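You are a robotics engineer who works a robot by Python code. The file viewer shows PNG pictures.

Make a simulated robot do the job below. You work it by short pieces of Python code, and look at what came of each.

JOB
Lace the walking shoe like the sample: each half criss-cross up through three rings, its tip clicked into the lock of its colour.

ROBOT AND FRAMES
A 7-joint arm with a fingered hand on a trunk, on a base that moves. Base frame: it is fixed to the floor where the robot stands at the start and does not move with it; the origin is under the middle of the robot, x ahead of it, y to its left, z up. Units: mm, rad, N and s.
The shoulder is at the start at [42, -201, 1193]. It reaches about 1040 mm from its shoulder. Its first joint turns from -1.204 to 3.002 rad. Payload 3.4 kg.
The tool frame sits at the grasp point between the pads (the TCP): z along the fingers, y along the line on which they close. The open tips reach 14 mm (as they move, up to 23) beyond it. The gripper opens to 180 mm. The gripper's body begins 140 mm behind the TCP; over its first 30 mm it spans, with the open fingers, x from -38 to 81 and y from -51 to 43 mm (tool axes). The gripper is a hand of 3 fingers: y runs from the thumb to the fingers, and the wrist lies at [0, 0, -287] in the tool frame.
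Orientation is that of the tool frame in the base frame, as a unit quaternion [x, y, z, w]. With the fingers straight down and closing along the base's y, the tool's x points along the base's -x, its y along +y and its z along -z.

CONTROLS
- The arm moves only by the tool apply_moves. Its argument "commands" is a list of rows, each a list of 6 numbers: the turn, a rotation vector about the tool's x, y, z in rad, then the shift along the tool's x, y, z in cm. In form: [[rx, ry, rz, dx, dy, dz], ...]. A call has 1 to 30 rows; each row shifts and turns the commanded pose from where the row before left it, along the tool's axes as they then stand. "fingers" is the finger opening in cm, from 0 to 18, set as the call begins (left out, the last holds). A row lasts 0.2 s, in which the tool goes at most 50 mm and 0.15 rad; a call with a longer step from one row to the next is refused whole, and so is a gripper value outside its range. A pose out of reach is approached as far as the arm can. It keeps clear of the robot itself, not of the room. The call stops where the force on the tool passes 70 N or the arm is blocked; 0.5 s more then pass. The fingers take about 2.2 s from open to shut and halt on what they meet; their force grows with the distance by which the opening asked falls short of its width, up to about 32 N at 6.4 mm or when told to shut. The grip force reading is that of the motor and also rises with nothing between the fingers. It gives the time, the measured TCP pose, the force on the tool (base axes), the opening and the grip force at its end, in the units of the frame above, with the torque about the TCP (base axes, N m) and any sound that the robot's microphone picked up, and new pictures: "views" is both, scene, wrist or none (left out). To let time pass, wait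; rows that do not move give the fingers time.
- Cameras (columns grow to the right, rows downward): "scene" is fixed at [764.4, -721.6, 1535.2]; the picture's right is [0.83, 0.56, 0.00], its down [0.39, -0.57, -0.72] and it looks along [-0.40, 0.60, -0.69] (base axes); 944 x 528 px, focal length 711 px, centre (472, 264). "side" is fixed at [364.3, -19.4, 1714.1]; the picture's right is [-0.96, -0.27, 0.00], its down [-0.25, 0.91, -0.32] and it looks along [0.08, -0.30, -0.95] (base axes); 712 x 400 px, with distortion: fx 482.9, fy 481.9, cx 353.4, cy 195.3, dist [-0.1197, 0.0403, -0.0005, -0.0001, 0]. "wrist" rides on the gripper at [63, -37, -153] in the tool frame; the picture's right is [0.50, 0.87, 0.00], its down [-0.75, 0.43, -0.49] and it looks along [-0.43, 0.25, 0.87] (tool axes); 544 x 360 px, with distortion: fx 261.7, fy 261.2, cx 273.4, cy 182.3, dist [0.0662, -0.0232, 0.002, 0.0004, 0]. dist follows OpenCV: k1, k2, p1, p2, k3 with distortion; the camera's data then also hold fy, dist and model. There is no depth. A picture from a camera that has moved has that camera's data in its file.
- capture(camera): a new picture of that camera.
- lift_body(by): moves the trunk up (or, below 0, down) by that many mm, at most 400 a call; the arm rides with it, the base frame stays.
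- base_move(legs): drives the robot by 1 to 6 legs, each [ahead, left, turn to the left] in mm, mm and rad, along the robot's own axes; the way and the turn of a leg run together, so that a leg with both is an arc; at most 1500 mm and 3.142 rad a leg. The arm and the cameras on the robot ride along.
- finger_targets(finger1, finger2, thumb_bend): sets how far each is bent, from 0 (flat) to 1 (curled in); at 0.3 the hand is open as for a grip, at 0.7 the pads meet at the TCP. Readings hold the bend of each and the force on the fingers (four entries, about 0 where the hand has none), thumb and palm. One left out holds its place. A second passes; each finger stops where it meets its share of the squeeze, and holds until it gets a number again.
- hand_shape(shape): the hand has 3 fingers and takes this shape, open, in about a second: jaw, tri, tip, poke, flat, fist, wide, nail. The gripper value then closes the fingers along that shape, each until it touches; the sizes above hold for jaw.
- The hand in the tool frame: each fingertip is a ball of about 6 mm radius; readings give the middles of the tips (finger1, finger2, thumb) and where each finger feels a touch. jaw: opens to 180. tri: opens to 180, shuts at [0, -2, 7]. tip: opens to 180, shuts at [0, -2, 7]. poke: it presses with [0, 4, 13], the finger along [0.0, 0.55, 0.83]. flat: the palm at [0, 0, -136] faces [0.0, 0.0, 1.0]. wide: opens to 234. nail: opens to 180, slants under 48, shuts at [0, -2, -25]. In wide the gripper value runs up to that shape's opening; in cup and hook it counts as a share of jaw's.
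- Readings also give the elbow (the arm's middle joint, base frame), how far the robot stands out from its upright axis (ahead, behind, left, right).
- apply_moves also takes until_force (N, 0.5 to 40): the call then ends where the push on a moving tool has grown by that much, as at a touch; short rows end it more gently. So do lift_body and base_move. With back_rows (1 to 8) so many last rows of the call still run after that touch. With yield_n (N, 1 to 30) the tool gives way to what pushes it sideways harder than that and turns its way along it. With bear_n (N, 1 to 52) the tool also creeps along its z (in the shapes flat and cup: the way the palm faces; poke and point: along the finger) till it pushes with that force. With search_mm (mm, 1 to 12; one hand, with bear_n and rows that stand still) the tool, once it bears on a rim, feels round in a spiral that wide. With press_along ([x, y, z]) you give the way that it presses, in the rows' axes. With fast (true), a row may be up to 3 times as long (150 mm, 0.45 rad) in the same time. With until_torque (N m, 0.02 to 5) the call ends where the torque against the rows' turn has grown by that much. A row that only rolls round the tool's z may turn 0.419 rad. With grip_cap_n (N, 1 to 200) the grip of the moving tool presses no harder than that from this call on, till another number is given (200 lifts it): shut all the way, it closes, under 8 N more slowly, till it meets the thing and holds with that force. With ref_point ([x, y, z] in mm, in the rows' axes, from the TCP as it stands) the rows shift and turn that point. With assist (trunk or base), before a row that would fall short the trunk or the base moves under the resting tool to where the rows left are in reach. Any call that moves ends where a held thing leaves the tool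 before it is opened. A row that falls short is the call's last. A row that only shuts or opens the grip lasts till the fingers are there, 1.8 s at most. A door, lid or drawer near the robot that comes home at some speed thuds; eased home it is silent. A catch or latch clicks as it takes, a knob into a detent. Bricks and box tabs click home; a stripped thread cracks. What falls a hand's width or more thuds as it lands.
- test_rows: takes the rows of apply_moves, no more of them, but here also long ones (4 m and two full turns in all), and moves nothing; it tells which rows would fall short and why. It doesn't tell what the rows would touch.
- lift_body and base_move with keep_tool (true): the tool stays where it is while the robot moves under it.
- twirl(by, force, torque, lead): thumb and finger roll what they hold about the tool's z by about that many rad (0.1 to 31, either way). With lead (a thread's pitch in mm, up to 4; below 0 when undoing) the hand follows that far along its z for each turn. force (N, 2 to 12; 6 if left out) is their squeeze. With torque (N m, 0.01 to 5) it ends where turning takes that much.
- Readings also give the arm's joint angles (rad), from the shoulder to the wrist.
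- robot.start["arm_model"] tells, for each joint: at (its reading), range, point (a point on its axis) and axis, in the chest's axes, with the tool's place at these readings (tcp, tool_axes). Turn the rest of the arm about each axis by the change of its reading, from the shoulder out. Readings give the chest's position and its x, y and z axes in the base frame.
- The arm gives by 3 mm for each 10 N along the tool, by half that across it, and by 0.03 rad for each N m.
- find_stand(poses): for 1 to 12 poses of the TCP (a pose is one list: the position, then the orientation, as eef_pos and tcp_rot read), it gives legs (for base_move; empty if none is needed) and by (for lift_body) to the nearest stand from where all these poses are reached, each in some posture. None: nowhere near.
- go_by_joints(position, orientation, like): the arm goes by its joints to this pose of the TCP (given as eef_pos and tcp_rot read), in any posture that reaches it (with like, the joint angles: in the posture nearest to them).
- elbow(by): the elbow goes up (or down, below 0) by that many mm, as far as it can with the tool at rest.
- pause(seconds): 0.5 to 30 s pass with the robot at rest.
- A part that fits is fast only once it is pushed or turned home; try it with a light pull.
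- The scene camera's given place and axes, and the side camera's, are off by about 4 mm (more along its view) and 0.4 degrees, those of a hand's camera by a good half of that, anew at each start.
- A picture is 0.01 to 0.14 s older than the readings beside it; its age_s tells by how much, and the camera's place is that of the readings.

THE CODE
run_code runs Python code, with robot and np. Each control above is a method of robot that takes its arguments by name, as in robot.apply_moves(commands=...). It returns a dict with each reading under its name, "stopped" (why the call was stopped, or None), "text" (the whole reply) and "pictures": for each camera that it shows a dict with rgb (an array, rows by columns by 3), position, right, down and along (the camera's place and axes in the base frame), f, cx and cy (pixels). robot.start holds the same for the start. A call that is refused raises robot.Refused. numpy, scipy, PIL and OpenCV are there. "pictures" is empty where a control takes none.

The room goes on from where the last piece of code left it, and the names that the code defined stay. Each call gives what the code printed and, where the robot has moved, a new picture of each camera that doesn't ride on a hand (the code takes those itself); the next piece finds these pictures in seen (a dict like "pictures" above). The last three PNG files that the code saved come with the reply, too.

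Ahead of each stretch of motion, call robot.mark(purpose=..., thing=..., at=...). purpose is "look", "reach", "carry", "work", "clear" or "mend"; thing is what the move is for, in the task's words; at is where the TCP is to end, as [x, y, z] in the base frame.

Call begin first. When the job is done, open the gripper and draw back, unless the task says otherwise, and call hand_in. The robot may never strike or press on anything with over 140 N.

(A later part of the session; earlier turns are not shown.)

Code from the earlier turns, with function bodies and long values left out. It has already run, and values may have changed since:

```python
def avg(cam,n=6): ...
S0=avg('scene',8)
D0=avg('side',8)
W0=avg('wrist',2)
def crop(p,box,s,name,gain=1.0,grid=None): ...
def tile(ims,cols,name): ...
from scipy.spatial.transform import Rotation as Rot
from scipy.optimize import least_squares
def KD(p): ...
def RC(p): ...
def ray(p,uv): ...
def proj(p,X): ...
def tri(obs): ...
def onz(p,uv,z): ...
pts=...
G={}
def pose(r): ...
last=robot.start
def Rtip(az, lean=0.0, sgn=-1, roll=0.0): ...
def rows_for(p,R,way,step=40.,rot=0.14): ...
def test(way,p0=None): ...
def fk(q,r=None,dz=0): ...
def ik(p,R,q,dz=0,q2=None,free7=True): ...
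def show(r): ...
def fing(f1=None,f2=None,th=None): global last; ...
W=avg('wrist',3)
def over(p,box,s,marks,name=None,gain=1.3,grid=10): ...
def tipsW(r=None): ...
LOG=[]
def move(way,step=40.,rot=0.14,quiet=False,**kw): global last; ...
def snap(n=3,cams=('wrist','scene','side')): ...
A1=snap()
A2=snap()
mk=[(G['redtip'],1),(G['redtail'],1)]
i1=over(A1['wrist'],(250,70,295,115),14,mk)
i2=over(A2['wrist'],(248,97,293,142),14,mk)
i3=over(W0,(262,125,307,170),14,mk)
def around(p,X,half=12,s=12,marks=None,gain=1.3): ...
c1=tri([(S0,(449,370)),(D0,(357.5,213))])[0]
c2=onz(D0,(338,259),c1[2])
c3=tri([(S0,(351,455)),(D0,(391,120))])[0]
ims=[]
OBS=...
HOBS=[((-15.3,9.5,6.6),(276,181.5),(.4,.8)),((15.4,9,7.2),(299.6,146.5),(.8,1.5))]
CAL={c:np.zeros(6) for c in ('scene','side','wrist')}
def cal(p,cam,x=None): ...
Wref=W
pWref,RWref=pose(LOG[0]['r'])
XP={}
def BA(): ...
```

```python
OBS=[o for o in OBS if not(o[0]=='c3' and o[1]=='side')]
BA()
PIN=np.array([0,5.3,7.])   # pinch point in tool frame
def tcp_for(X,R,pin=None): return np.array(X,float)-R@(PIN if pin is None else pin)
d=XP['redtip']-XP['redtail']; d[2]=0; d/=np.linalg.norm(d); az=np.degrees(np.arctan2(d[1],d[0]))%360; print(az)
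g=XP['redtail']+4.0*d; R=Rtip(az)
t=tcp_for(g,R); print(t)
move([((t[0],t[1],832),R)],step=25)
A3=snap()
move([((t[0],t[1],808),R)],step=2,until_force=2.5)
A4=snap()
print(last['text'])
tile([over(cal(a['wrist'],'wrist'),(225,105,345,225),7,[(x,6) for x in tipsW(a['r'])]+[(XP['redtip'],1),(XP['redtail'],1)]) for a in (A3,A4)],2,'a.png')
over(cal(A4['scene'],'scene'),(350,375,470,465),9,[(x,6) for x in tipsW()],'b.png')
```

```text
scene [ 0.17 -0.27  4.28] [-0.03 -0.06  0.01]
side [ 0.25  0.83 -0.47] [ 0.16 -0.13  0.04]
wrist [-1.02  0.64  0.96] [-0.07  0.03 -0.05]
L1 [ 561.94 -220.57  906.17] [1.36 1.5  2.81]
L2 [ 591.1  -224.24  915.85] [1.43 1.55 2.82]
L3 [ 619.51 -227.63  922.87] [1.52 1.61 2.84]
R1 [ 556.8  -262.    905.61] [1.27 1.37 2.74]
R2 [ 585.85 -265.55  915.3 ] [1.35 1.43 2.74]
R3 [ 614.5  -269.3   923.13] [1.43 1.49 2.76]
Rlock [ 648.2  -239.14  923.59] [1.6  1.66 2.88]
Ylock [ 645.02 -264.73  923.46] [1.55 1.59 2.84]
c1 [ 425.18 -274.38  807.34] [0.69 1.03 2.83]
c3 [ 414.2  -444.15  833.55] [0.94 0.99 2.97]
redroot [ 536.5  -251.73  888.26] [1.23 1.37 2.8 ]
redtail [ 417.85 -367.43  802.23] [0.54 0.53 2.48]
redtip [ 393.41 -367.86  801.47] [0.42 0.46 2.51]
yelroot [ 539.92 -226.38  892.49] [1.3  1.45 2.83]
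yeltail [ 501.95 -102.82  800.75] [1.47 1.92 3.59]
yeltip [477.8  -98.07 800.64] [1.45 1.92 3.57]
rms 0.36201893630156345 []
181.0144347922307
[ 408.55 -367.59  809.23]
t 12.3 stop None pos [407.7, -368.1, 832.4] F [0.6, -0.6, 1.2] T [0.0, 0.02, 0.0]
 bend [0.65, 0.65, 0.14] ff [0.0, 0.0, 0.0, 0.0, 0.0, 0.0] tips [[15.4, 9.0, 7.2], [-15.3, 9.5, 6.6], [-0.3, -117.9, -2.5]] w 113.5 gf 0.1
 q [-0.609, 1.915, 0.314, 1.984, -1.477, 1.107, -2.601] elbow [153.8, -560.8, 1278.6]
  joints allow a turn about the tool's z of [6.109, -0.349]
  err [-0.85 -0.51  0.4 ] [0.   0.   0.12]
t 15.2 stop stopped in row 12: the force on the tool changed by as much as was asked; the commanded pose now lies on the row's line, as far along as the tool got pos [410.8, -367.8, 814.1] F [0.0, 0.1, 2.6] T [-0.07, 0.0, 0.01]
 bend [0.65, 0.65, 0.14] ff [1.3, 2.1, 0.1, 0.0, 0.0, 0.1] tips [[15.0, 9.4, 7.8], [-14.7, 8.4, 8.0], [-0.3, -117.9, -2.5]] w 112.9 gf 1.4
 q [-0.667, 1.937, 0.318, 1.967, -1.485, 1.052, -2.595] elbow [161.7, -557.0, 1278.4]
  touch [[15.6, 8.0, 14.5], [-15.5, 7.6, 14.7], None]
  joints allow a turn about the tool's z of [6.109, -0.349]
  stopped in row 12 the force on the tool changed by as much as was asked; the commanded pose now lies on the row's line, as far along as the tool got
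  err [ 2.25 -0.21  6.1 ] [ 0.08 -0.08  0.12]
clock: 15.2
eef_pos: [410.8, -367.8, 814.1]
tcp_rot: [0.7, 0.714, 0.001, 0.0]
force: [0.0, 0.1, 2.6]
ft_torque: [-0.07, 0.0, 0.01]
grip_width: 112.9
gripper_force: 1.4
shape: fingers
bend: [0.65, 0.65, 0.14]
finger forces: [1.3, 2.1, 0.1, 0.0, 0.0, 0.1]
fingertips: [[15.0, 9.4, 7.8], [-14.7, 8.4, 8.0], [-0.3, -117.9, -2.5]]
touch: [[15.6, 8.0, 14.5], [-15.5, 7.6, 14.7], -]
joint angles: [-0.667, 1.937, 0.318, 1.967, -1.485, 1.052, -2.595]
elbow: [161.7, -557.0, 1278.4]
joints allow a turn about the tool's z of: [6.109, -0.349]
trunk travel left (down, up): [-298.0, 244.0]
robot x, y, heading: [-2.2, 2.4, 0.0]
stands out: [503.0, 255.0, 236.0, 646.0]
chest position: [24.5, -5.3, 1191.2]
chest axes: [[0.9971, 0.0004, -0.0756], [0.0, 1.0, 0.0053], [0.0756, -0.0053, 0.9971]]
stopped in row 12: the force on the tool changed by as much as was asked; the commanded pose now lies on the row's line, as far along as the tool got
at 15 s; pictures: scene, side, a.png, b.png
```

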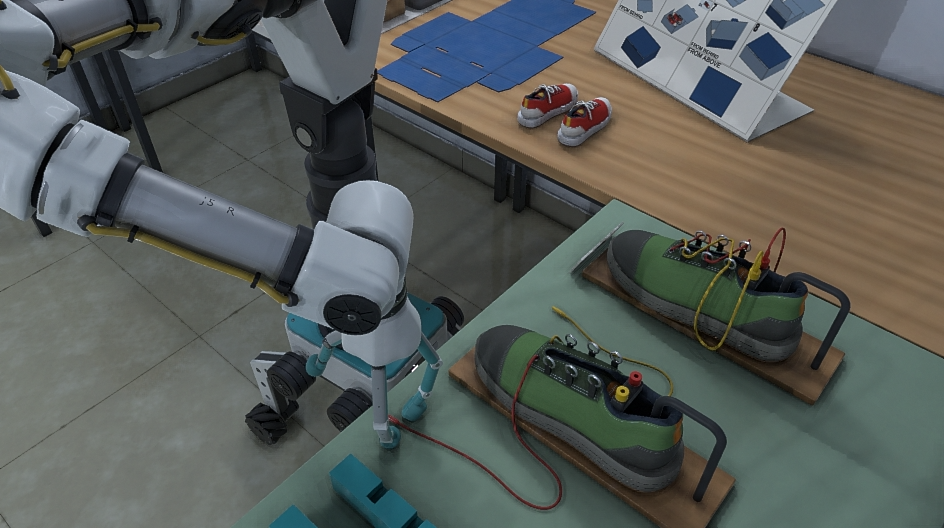

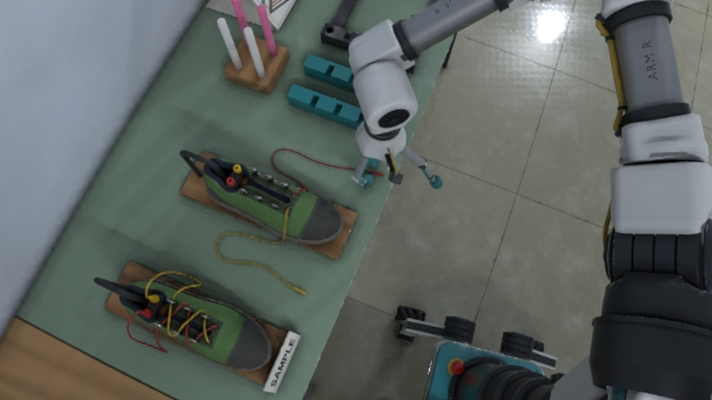

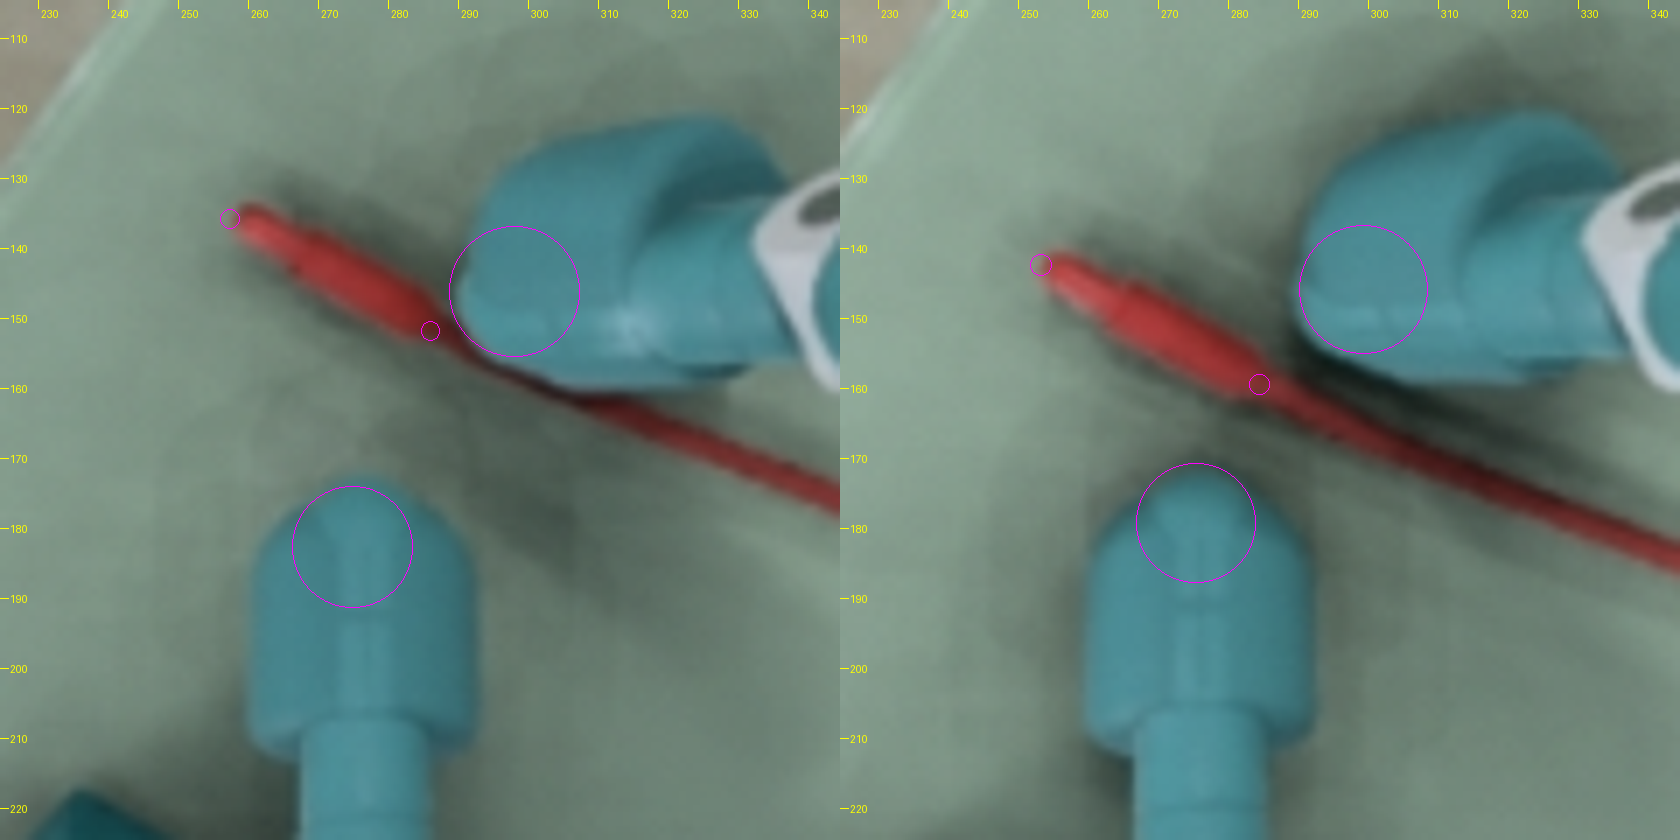

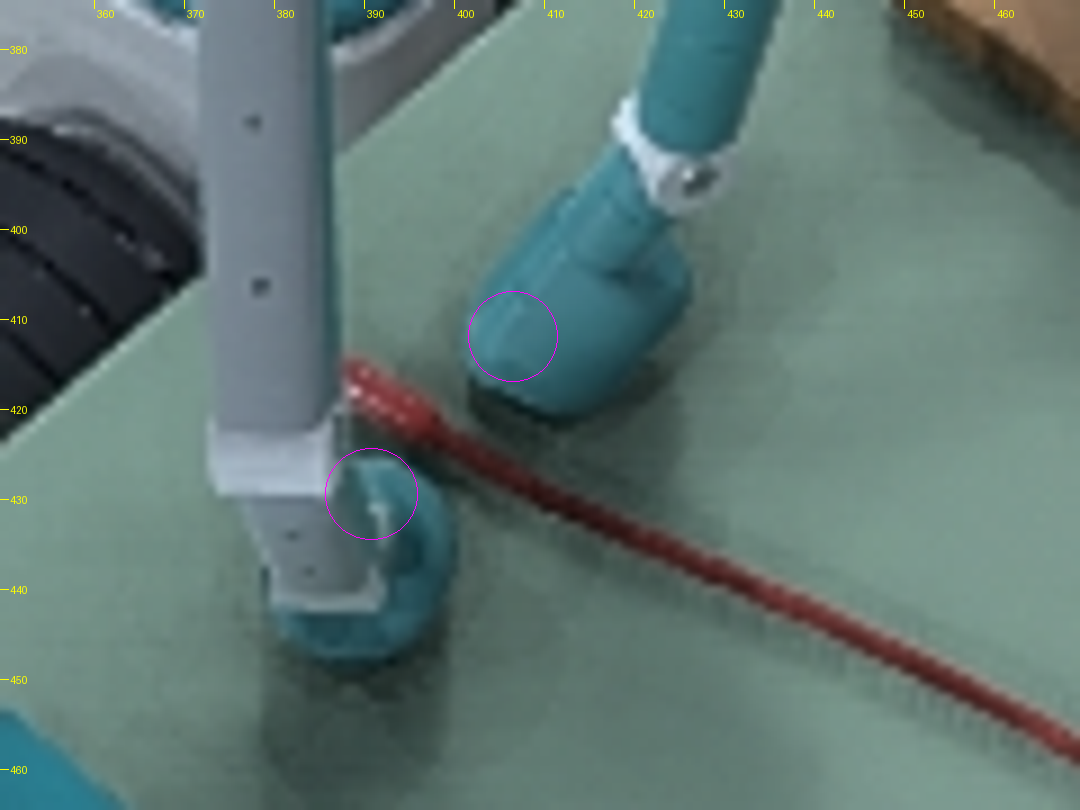

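```python
w=cal(A4['wrist'],'wrist'); p,R=pose(last)
for uv in [(253.6,142),(284.5,159.8)]:
    X=onz(w,uv,802.8); print(X,R.T@(X-p))
move([((408.7,-367.4,814.6),Rtip(az))],step=3)
fing(0.70,0.70)
A5=snap()
over(cal(A5['wrist'],'wrist'),(225,105,345,225),8,[(x,6) for x in tipsW()],'a.png')
```

```text
[ 393.33 -367.01  802.8 ] [  1.12 -17.46  11.28]
[ 417.92 -367.42  802.8 ] [ 0.23  7.11 11.31]
t 16.3 stop stopped in row 1: the held thing left the tool; the commanded pose is now the measured one pos [408.0, -366.7, 815.3] F [-0.1, -0.5, 0.6] T [-0.05, -0.01, 0.0]
 bend [0.65, 0.65, 0.14] ff [0.2, 0.5, 0.1, 0.0, 0.1, 0.1] tips [[15.7, 8.9, 6.9], [-15.4, 9.1, 6.4], [-0.3, -117.9, -2.5]] w 113.0 gf 0.6
 q [-0.66, 1.932, 0.312, 1.972, -1.491, 1.056, -2.594] elbow [159.4, -556.7, 1279.6]
  touch [None, [-15.6, 9.4, 14.9], None]
  joints allow a turn about the tool's z of [6.109, -0.349]
  stopped in row 1 the held thing left the tool; the commanded pose is now the measured one
  err [-0.7  0.7  0.7] [0.16 0.   0.12]
t 17.6 stop None pos [408.9, -367.3, 815.4] F [0.3, -1.0, 3.4] T [-0.06, -0.03, -0.01]
 bend [0.7, 0.7, 0.14] ff [0.5, 2.9, 0.0, 0.0, 0.1, 0.0] tips [[6.0, 6.7, 5.1], [-5.0, 2.8, 7.9], [-0.3, -117.9, -2.5]] w 109.0 gf 2.0
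 q [-0.658, 1.932, 0.312, 1.972, -1.491, 1.058, -2.594] elbow [165.2, -557.8, 1277.2]
  mean force [0.83, -0.65, 2.87]
  touch [[2.6, 5.2, 10.7], [-4.8, 3.0, 14.7], None]
at 18 s; pictures: scene, side, a.png
```

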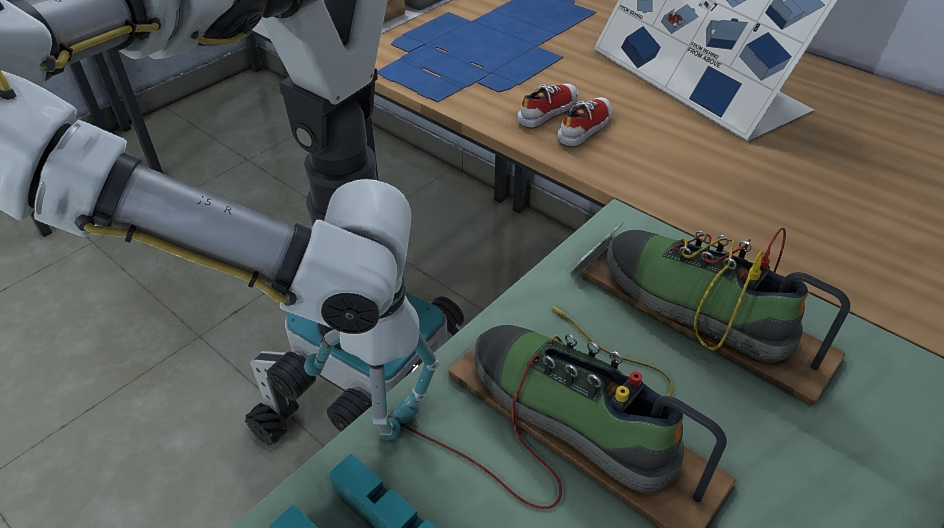

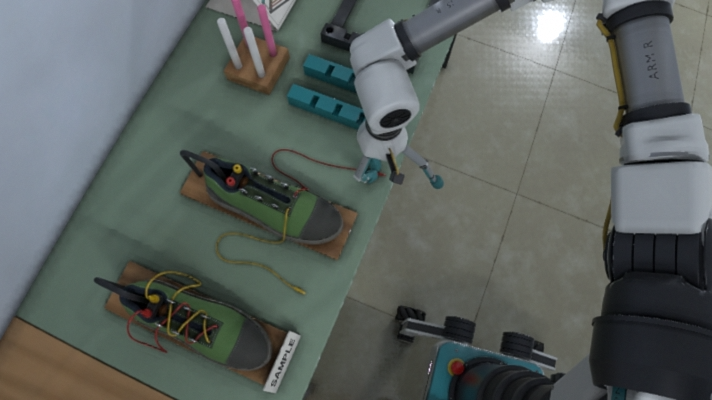

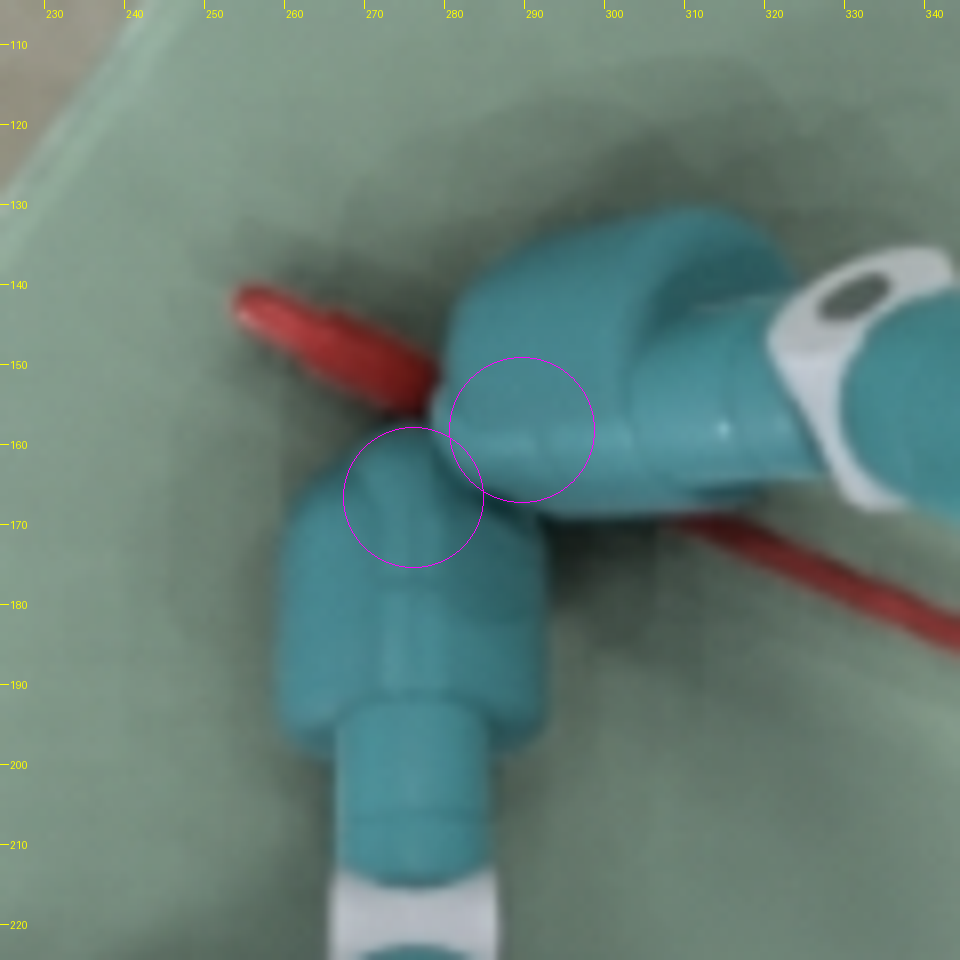

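```python
over(cal(A5['scene'],'scene'),(365,390,435,450),14,[(x,6) for x in tipsW()],'a.png',gain=1.6)
print(last['text'])
r=robot.capture(camera='side'); print(r['text'])
```

```text
clock: 17.6
eef_pos: [408.9, -367.3, 815.4]
tcp_rot: [0.7, 0.714, 0.001, 0.0]
force: [0.3, -1.0, 3.4]
mean force: [0.83, -0.65, 2.87]
ft_torque: [-0.06, -0.03, -0.01]
grip_width: 109.0
gripper_force: 2.0
shape: fingers
bend: [0.7, 0.7, 0.14]
finger forces: [0.5, 2.9, 0.0, 0.0, 0.1, 0.0]
fingertips: [[6.0, 6.7, 5.1], [-5.0, 2.8, 7.9], [-0.3, -117.9, -2.5]]
touch: [[2.6, 5.2, 10.7], [-4.8, 3.0, 14.7], -]
joint angles: [-0.658, 1.932, 0.312, 1.972, -1.491, 1.058, -2.594]
elbow: [165.2, -557.8, 1277.2]
trunk travel left (down, up): [-298.0, 244.0]
robot x, y, heading: [-2.2, 2.4, 0.0]
stands out: [502.0, 255.0, 236.0, 647.0]
chest position: [24.7, -5.5, 1191.2]
chest axes: [[0.9971, 0.0004, -0.0758], [0.0, 1.0, 0.0055], [0.0758, -0.0055, 0.9971]]
taken
at 18 s; pictures: a.png
```

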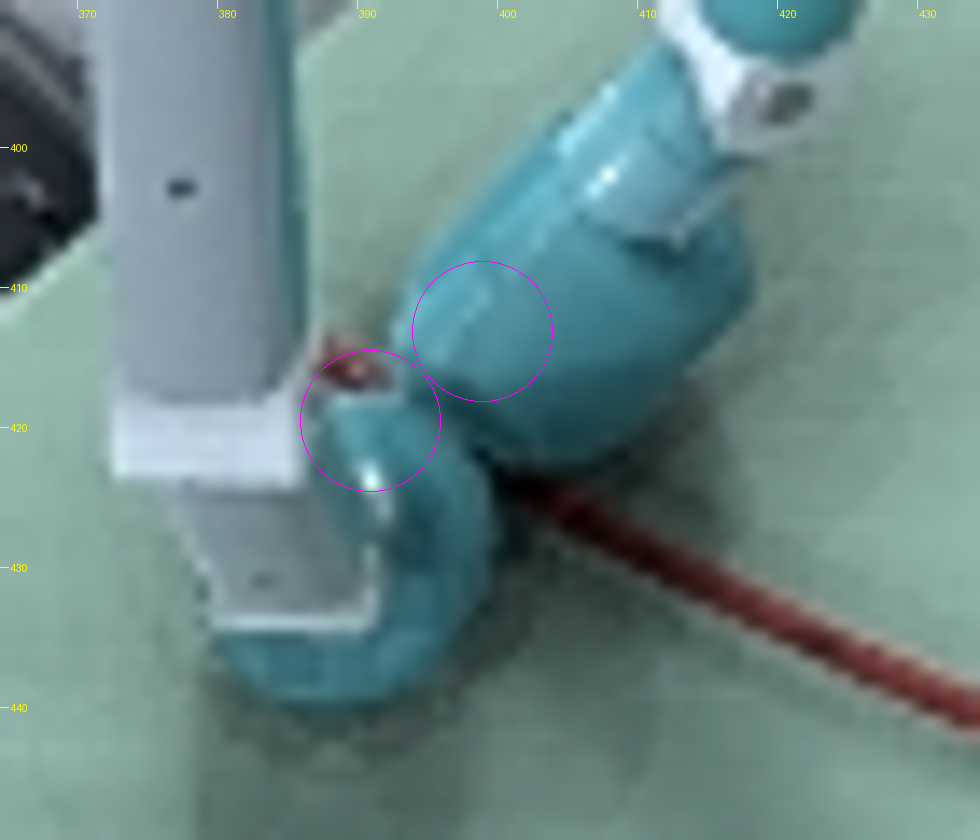

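```python
robot.mark(purpose='mend',thing='red lace tip',at=[404,-367,814])
fing(0.66,0.66)
A6=snap(cams=('wrist',))
w=cal(A6['wrist'],'wrist')
over(w,(225,105,345,225),8,[(x,6) for x in tipsW()],'a.png')
```

```text
t 19.1 stop None pos [407.9, -368.8, 813.3] F [0.0, 0.1, -0.2] T [0.0, -0.03, -0.01]
 bend [0.66, 0.72, 0.14] ff [0.0, 0.3, 0.0, 0.0, 0.0, 0.1] tips [[11.6, 8.5, 6.5], [2.1, 0.7, 5.9], [-0.3, -117.9, -2.5]] w 112.3 gf 0.1
 q [-0.661, 1.934, 0.312, 1.974, -1.492, 1.056, -2.59] elbow [161.0, -560.7, 1279.7]
  mean force [0.58, -0.84, 4.19]
  touch [None, [6.1, -0.1, 9.7], None]
at 19 s; pictures: scene, side, a.png
```

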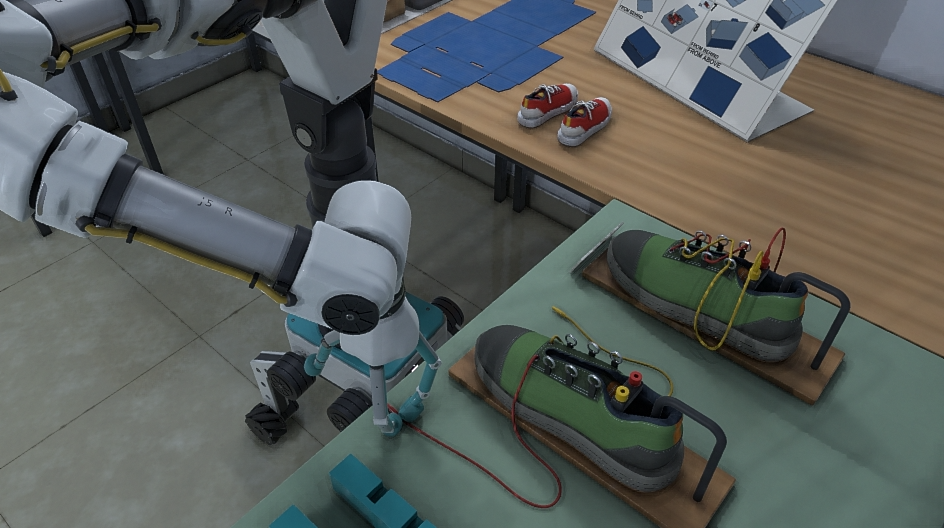

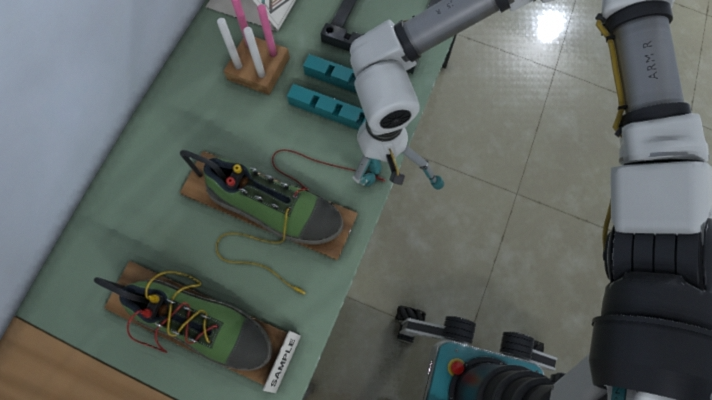

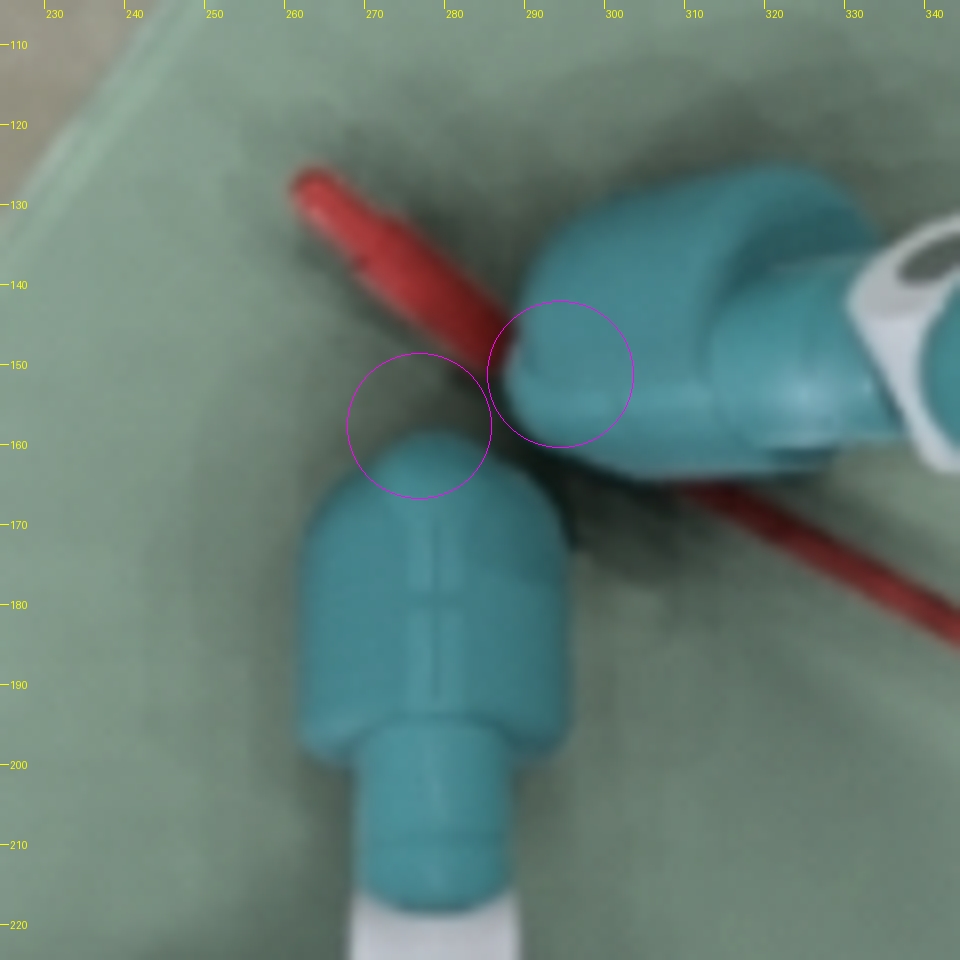

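```python
r=robot.capture(camera='wrist'); print({k:v for k,v in r.items() if k!='pictures'})
print(open('now.json').read()[:1500])
print(last['text'])
over(cal(r['pictures']['wrist'],'wrist'),(225,105,345,225),8,[(x,6) for x in tipsW()],'a.png')
```

```text
{'stopped': None, 'text': 'taken', 'taken': ''}
{"scene": "pics/093_scene", "side": "pics/093_side"}
clock: 19.1
eef_pos: [407.9, -368.8, 813.3]
tcp_rot: [0.7, 0.714, 0.0, 0.001]
force: [0.0, 0.1, -0.2]
mean force: [0.58, -0.84, 4.19]
ft_torque: [0.0, -0.03, -0.01]
grip_width: 112.3
gripper_force: 0.1
shape: fingers
bend: [0.66, 0.72, 0.14]
finger forces: [0.0, 0.3, 0.0, 0.0, 0.0, 0.1]
fingertips: [[11.6, 8.5, 6.5], [2.1, 0.7, 5.9], [-0.3, -117.9, -2.5]]
touch: [-, [6.1, -0.1, 9.7], -]
joint angles: [-0.661, 1.934, 0.312, 1.974, -1.492, 1.056, -2.59]
elbow: [161.0, -560.7, 1279.7]
trunk travel left (down, up): [-298.0, 244.0]
robot x, y, heading: [-2.3, 2.4, 0.0]
stands out: [502.0, 255.0, 236.0, 647.0]
chest position: [24.9, -5.6, 1191.0]
chest axes: [[0.9971, 0.0004, -0.0762], [0.0, 1.0, 0.0056], [0.0762, -0.0056, 0.9971]]
at 19 s; pictures: a.png
```

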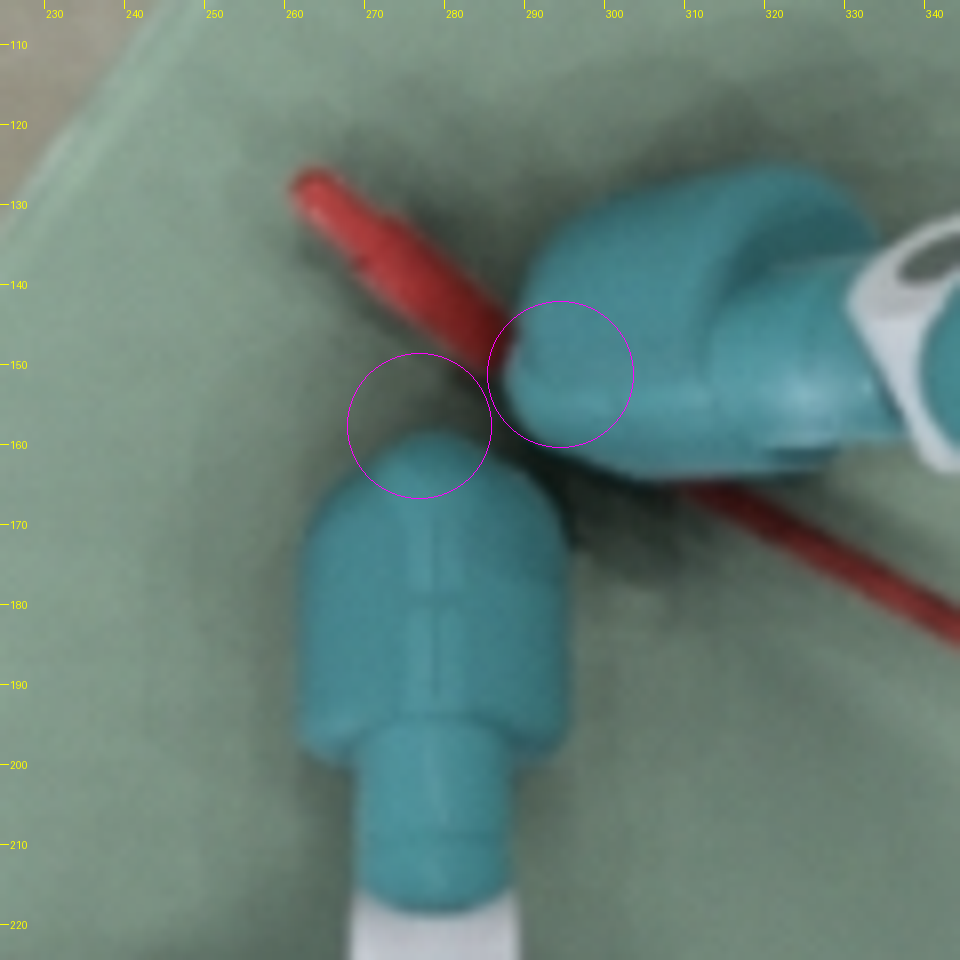

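```python
last=robot.pause(seconds=0.5); show(last)
A6=snap(cams=('wrist','scene'))
over(cal(A6['wrist'],'wrist'),(225,105,345,225),8,[(x,6) for x in tipsW()],'a.png')
over(cal(A6['scene'],'scene'),(365,390,435,450),14,[(x,6) for x in tipsW()],'b.png',gain=1.6)
```

```text
t 19.9 stop None pos [408.4, -367.1, 813.9] F [-0.9, -0.3, 1.6] T [-0.01, -0.02, -0.01]
 bend [0.66, 0.66, 0.14] ff [0.0, 1.2, 0.0, 0.0, 0.0, 0.0] tips [[13.4, 8.2, 6.9], [-13.4, 8.3, 6.8], [-0.3, -117.9, -2.5]] w 112.1 gf 0.3
 q [-0.66, 1.932, 0.312, 1.974, -1.489, 1.056, -2.594] elbow [163.3, -556.0, 1277.3]
  mean force [0.1, 0.13, 0.67]
  touch [None, [-13.0, 6.6, 15.2], None]
at 20 s; pictures: scene, side, a.png, b.png
```

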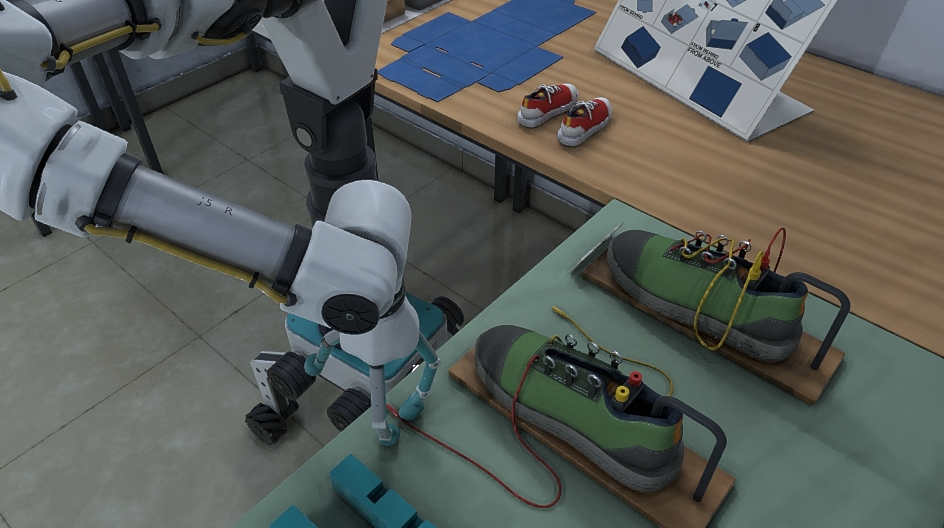

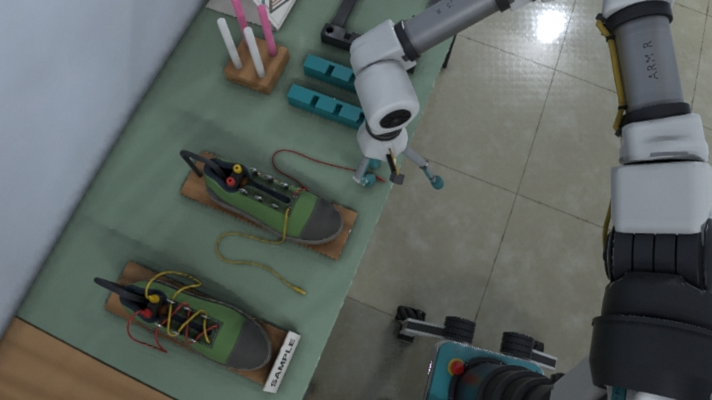

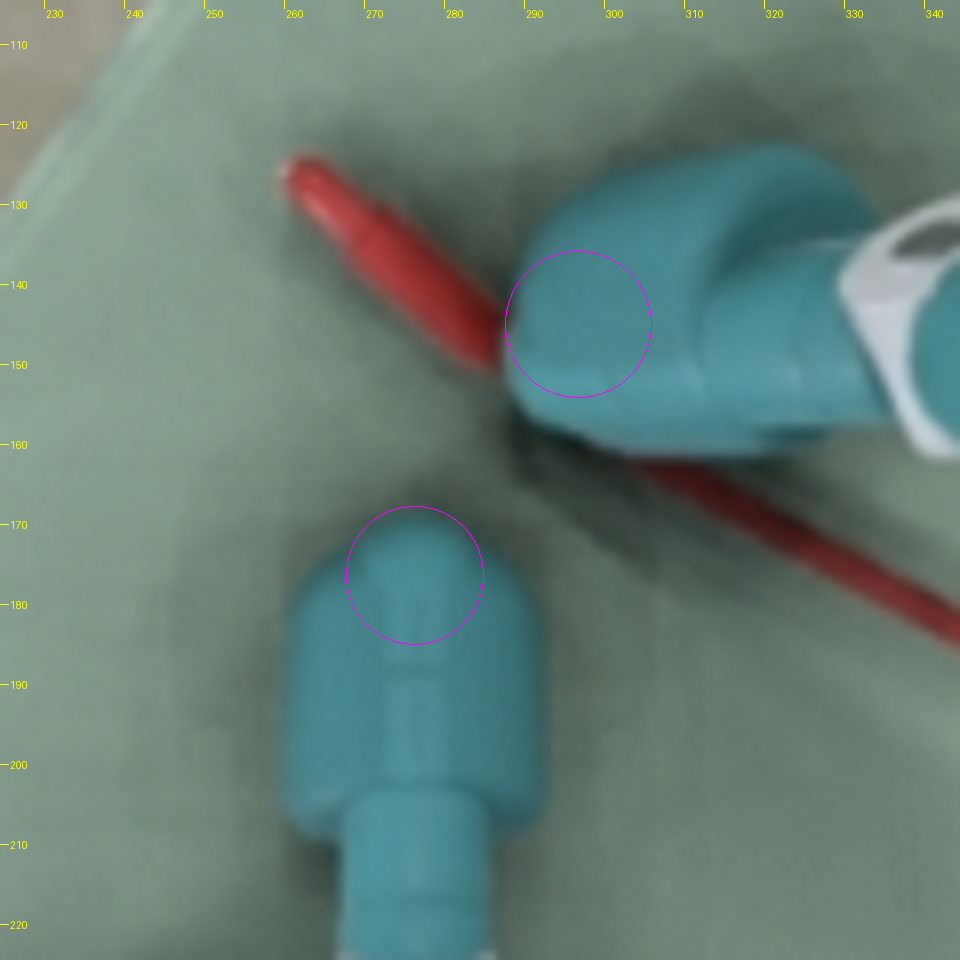

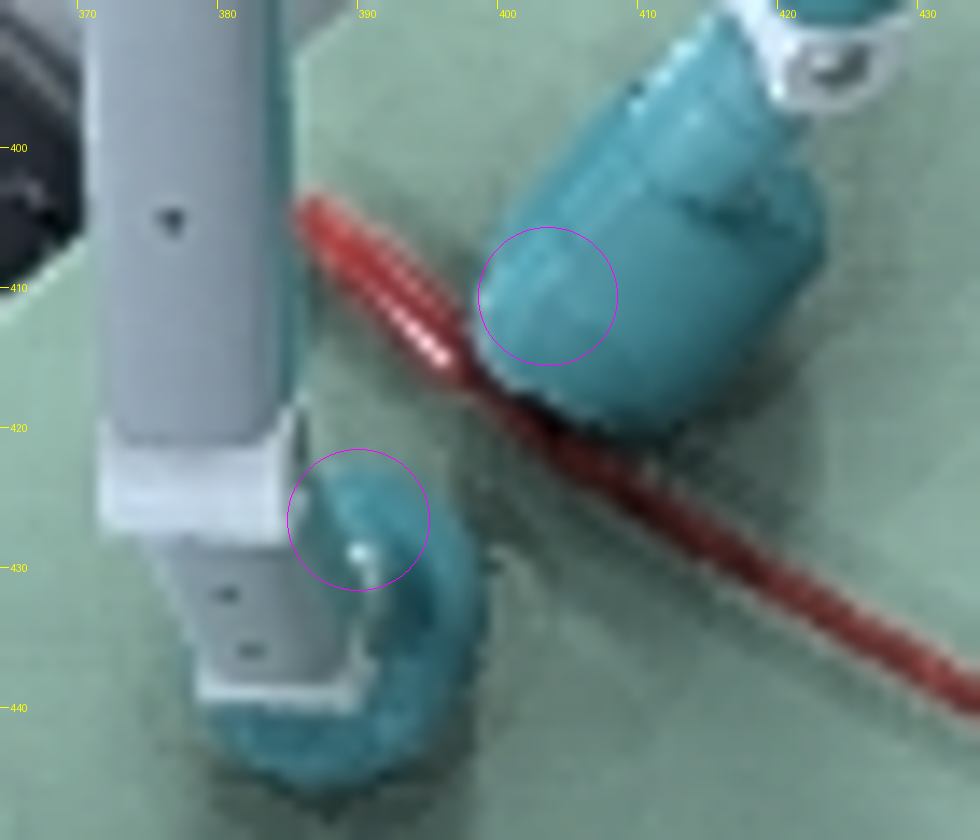

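```python
w=cal(A6['wrist'],'wrist'); s=cal(A6['scene'],'scene'); p,R=pose(last)
a=onz(w,(260.6,124.6),802.6); b=onz(w,(286,148.5),802.6); print(a,b,np.linalg.norm(a-b))
print(tri([(w,(260.6,124.6)),(s,(385.8,404))]))
d=(a-b)/np.linalg.norm(a-b); az=np.degrees(np.arctan2(d[1],d[0]))%360; print(az)
g=a-18*d; R=Rtip(az); t=tcp_for(g,R); print(t)
move([(p+[0,0,2.5],pose(last)[1]),((t[0],t[1],816.5),R),((t[0],t[1],814.0),R)],step=4)
A7=snap(cams=('wrist',))
over(cal(A7['wrist'],'wrist'),(225,105,345,225),8,[(x,6) for x in tipsW()],'a.png')
```

```text
[ 389.74 -355.07  802.6 ] [ 412.67 -360.58  802.6 ] 23.57857402963206
(array([ 389.75, -355.39,  801.75]), [array([-0.18,  0.03]), array([ 0.1, -0. ])])
166.50307670678745
[ 402.09 -358.04  809.6 ]
t 21.6 stop None pos [401.6, -358.8, 814.0] F [-0.2, -0.3, 1.6] T [-0.04, 0.02, -0.02]
 bend [0.66, 0.66, 0.14] ff [0.0, 1.3, 0.0, 0.0, 0.0, 0.1] tips [[13.4, 8.2, 6.9], [-14.7, 7.1, 6.9], [-0.3, -117.9, -2.5]] w 112.1 gf 0.7
 q [-0.656, 1.953, 0.304, 2.004, -1.499, 1.04, -2.293] elbow [166.3, -554.0, 1281.7]
  touch [None, [-12.8, 7.9, 14.6], None]
  joints allow a turn about the tool's z of [5.76, -0.698]
  err [-0.49 -0.76  0.  ] [-0.18 -0.14 -0.15]
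at 22 s; pictures: scene, side, a.png
```

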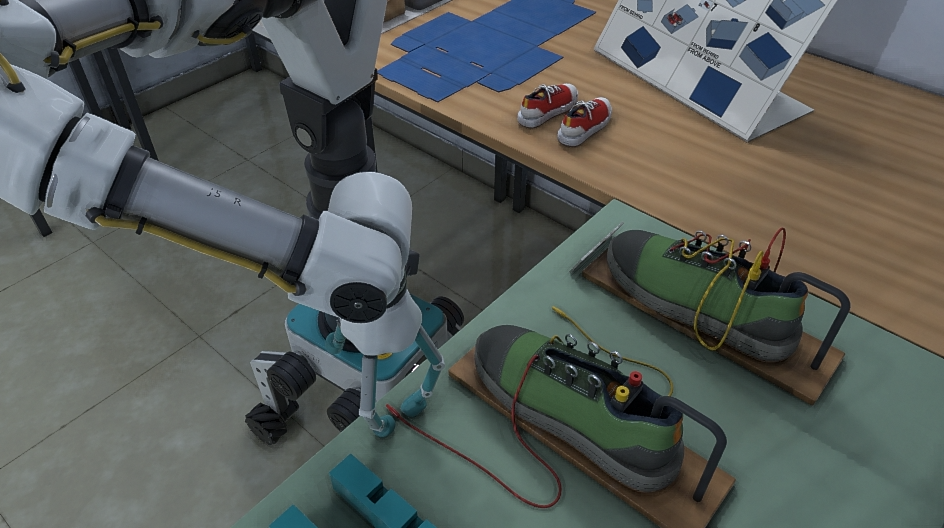

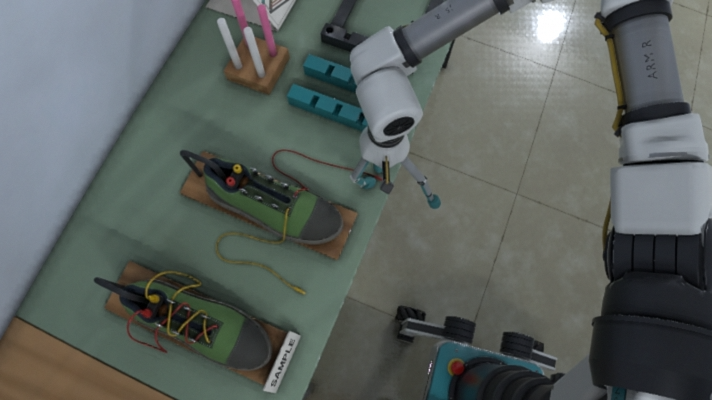

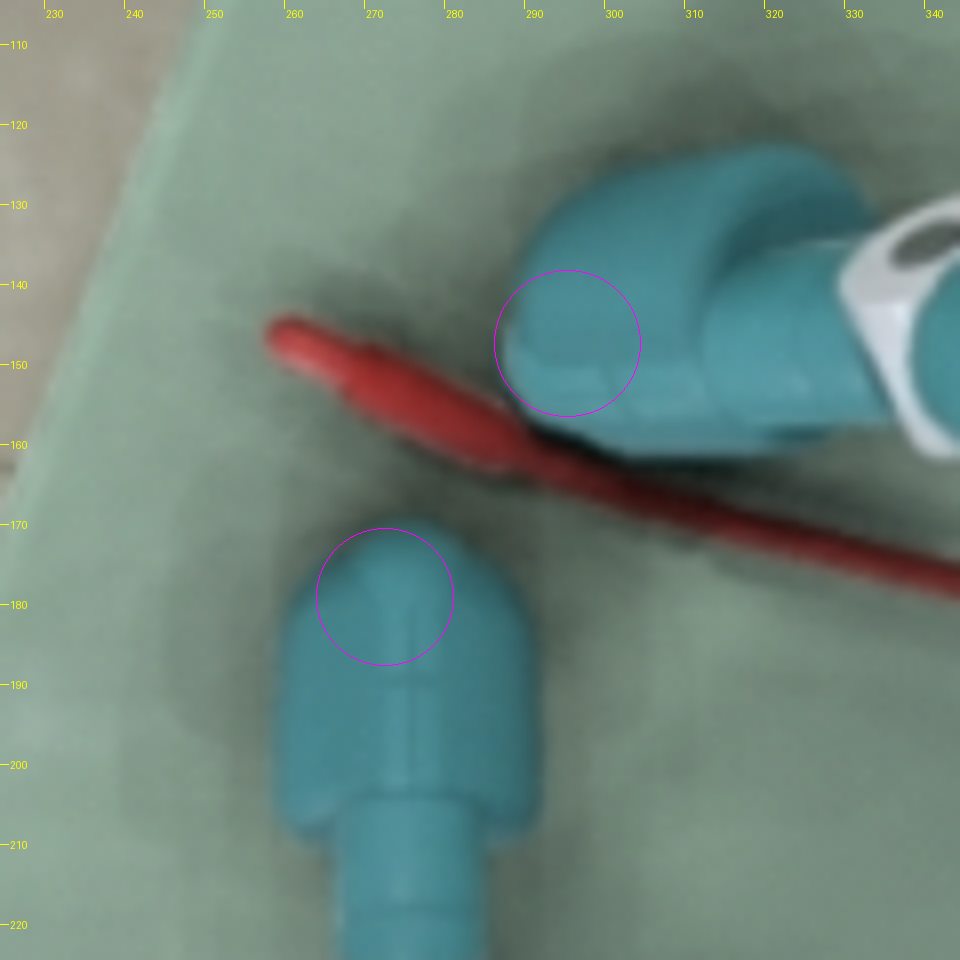

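```python
def rel(dx=0,dy=0,dz=0,n=1,**kw):
    # shift in tool axes, mm
    global last
    last=robot.apply_moves(commands=[[0,0,0,dx/10/n,dy/10/n,dz/10/n]]*n,**kw); show(last); return last
def wview(name='a.png',box=(225,105,345,225),s=8,extra=()):
    a=snap(); over(cal(a['wrist'],'wrist'),box,s,list(extra),name); return a
rel(dz=1.0)
fing(0.692,0.692)
A8=wview()
```

```text
t 22.4 stop None pos [402.1, -358.7, 813.7] F [1.1, 0.1, 3.4] T [0.06, -0.03, 0.01]
 bend [0.66, 0.66, 0.14] ff [3.5, 0.1, 0.0, 0.1, 0.1, 0.0] tips [[13.4, 8.2, 6.9], [-13.1, 7.5, 7.2], [-0.3, -117.9, -2.5]] w 111.8 gf 1.5
 q [-0.658, 1.953, 0.304, 2.002, -1.497, 1.038, -2.295] elbow [166.3, -554.0, 1281.7]
  touch [[13.0, 6.5, 14.1], None, None]
  joints allow a turn about the tool's z of [5.76, -0.698]
t 23.9 stop None pos [402.3, -359.1, 814.9] F [0.8, -0.7, 1.9] T [0.0, -0.02, 0.0]
 bend [0.68, 0.7, 0.14] ff [1.1, 1.3, 0.0, 0.1, 0.1, 0.1] tips [[8.9, 7.1, 6.9], [-6.0, 4.3, 7.4], [-0.3, -117.9, -2.5]] w 110.5 gf 1.1
 q [-0.66, 1.953, 0.304, 2.002, -1.497, 1.038, -2.297] elbow [166.3, -554.0, 1281.7]
  mean force [0.47, 0.18, 2.95]
  touch [[10.3, 4.0, 13.9], [-5.0, 3.8, 13.5], None]
at 24 s; pictures: scene, side, a.png
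```

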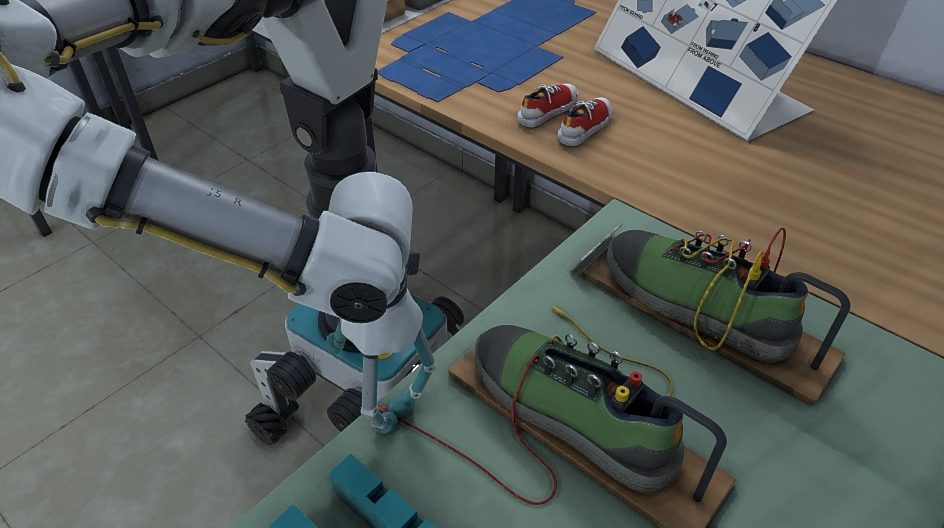

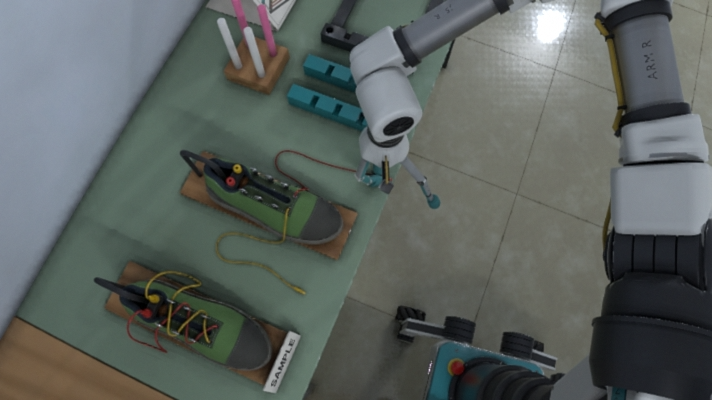

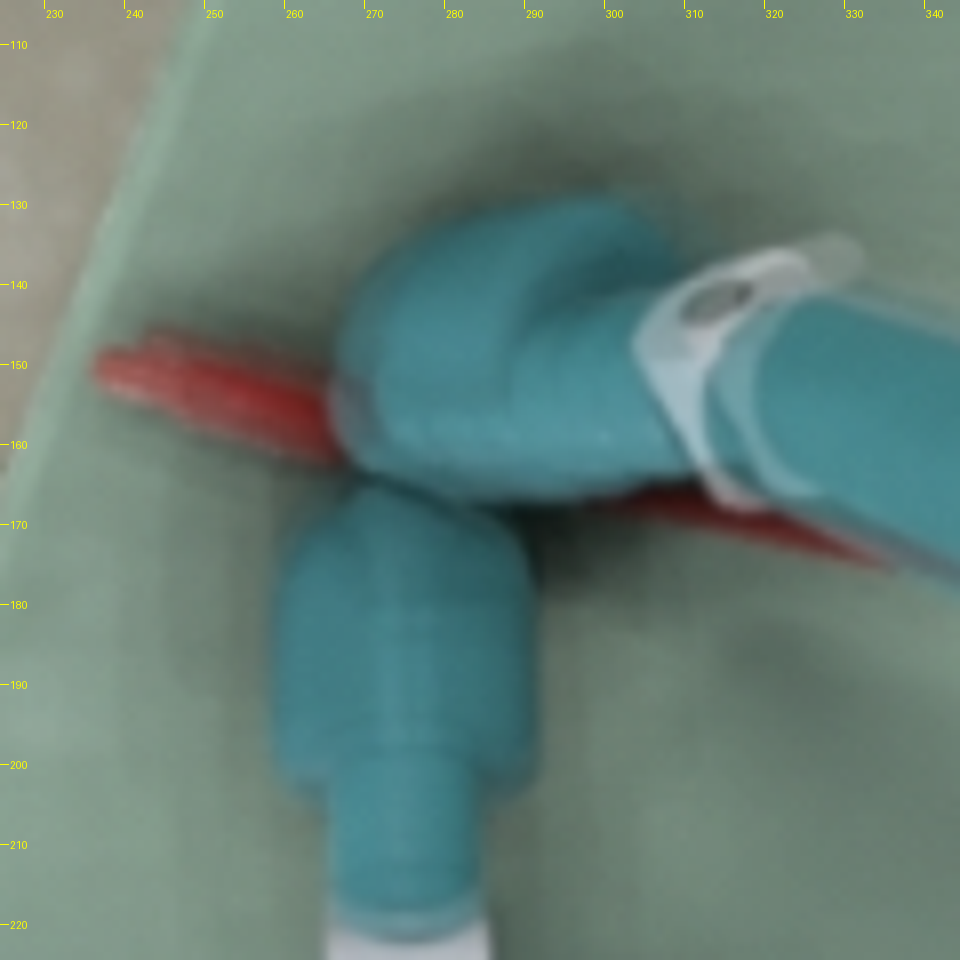

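```python
ims=[]
for i in range(6):
    r=robot.capture(camera='wrist'); ims.append(crop(r['pictures']['wrist'],(225,115,345,215),4.5,None,1.3,10))
tile(ims,3,'a.png')
```

```text
at 24 s; pictures: a.png
```

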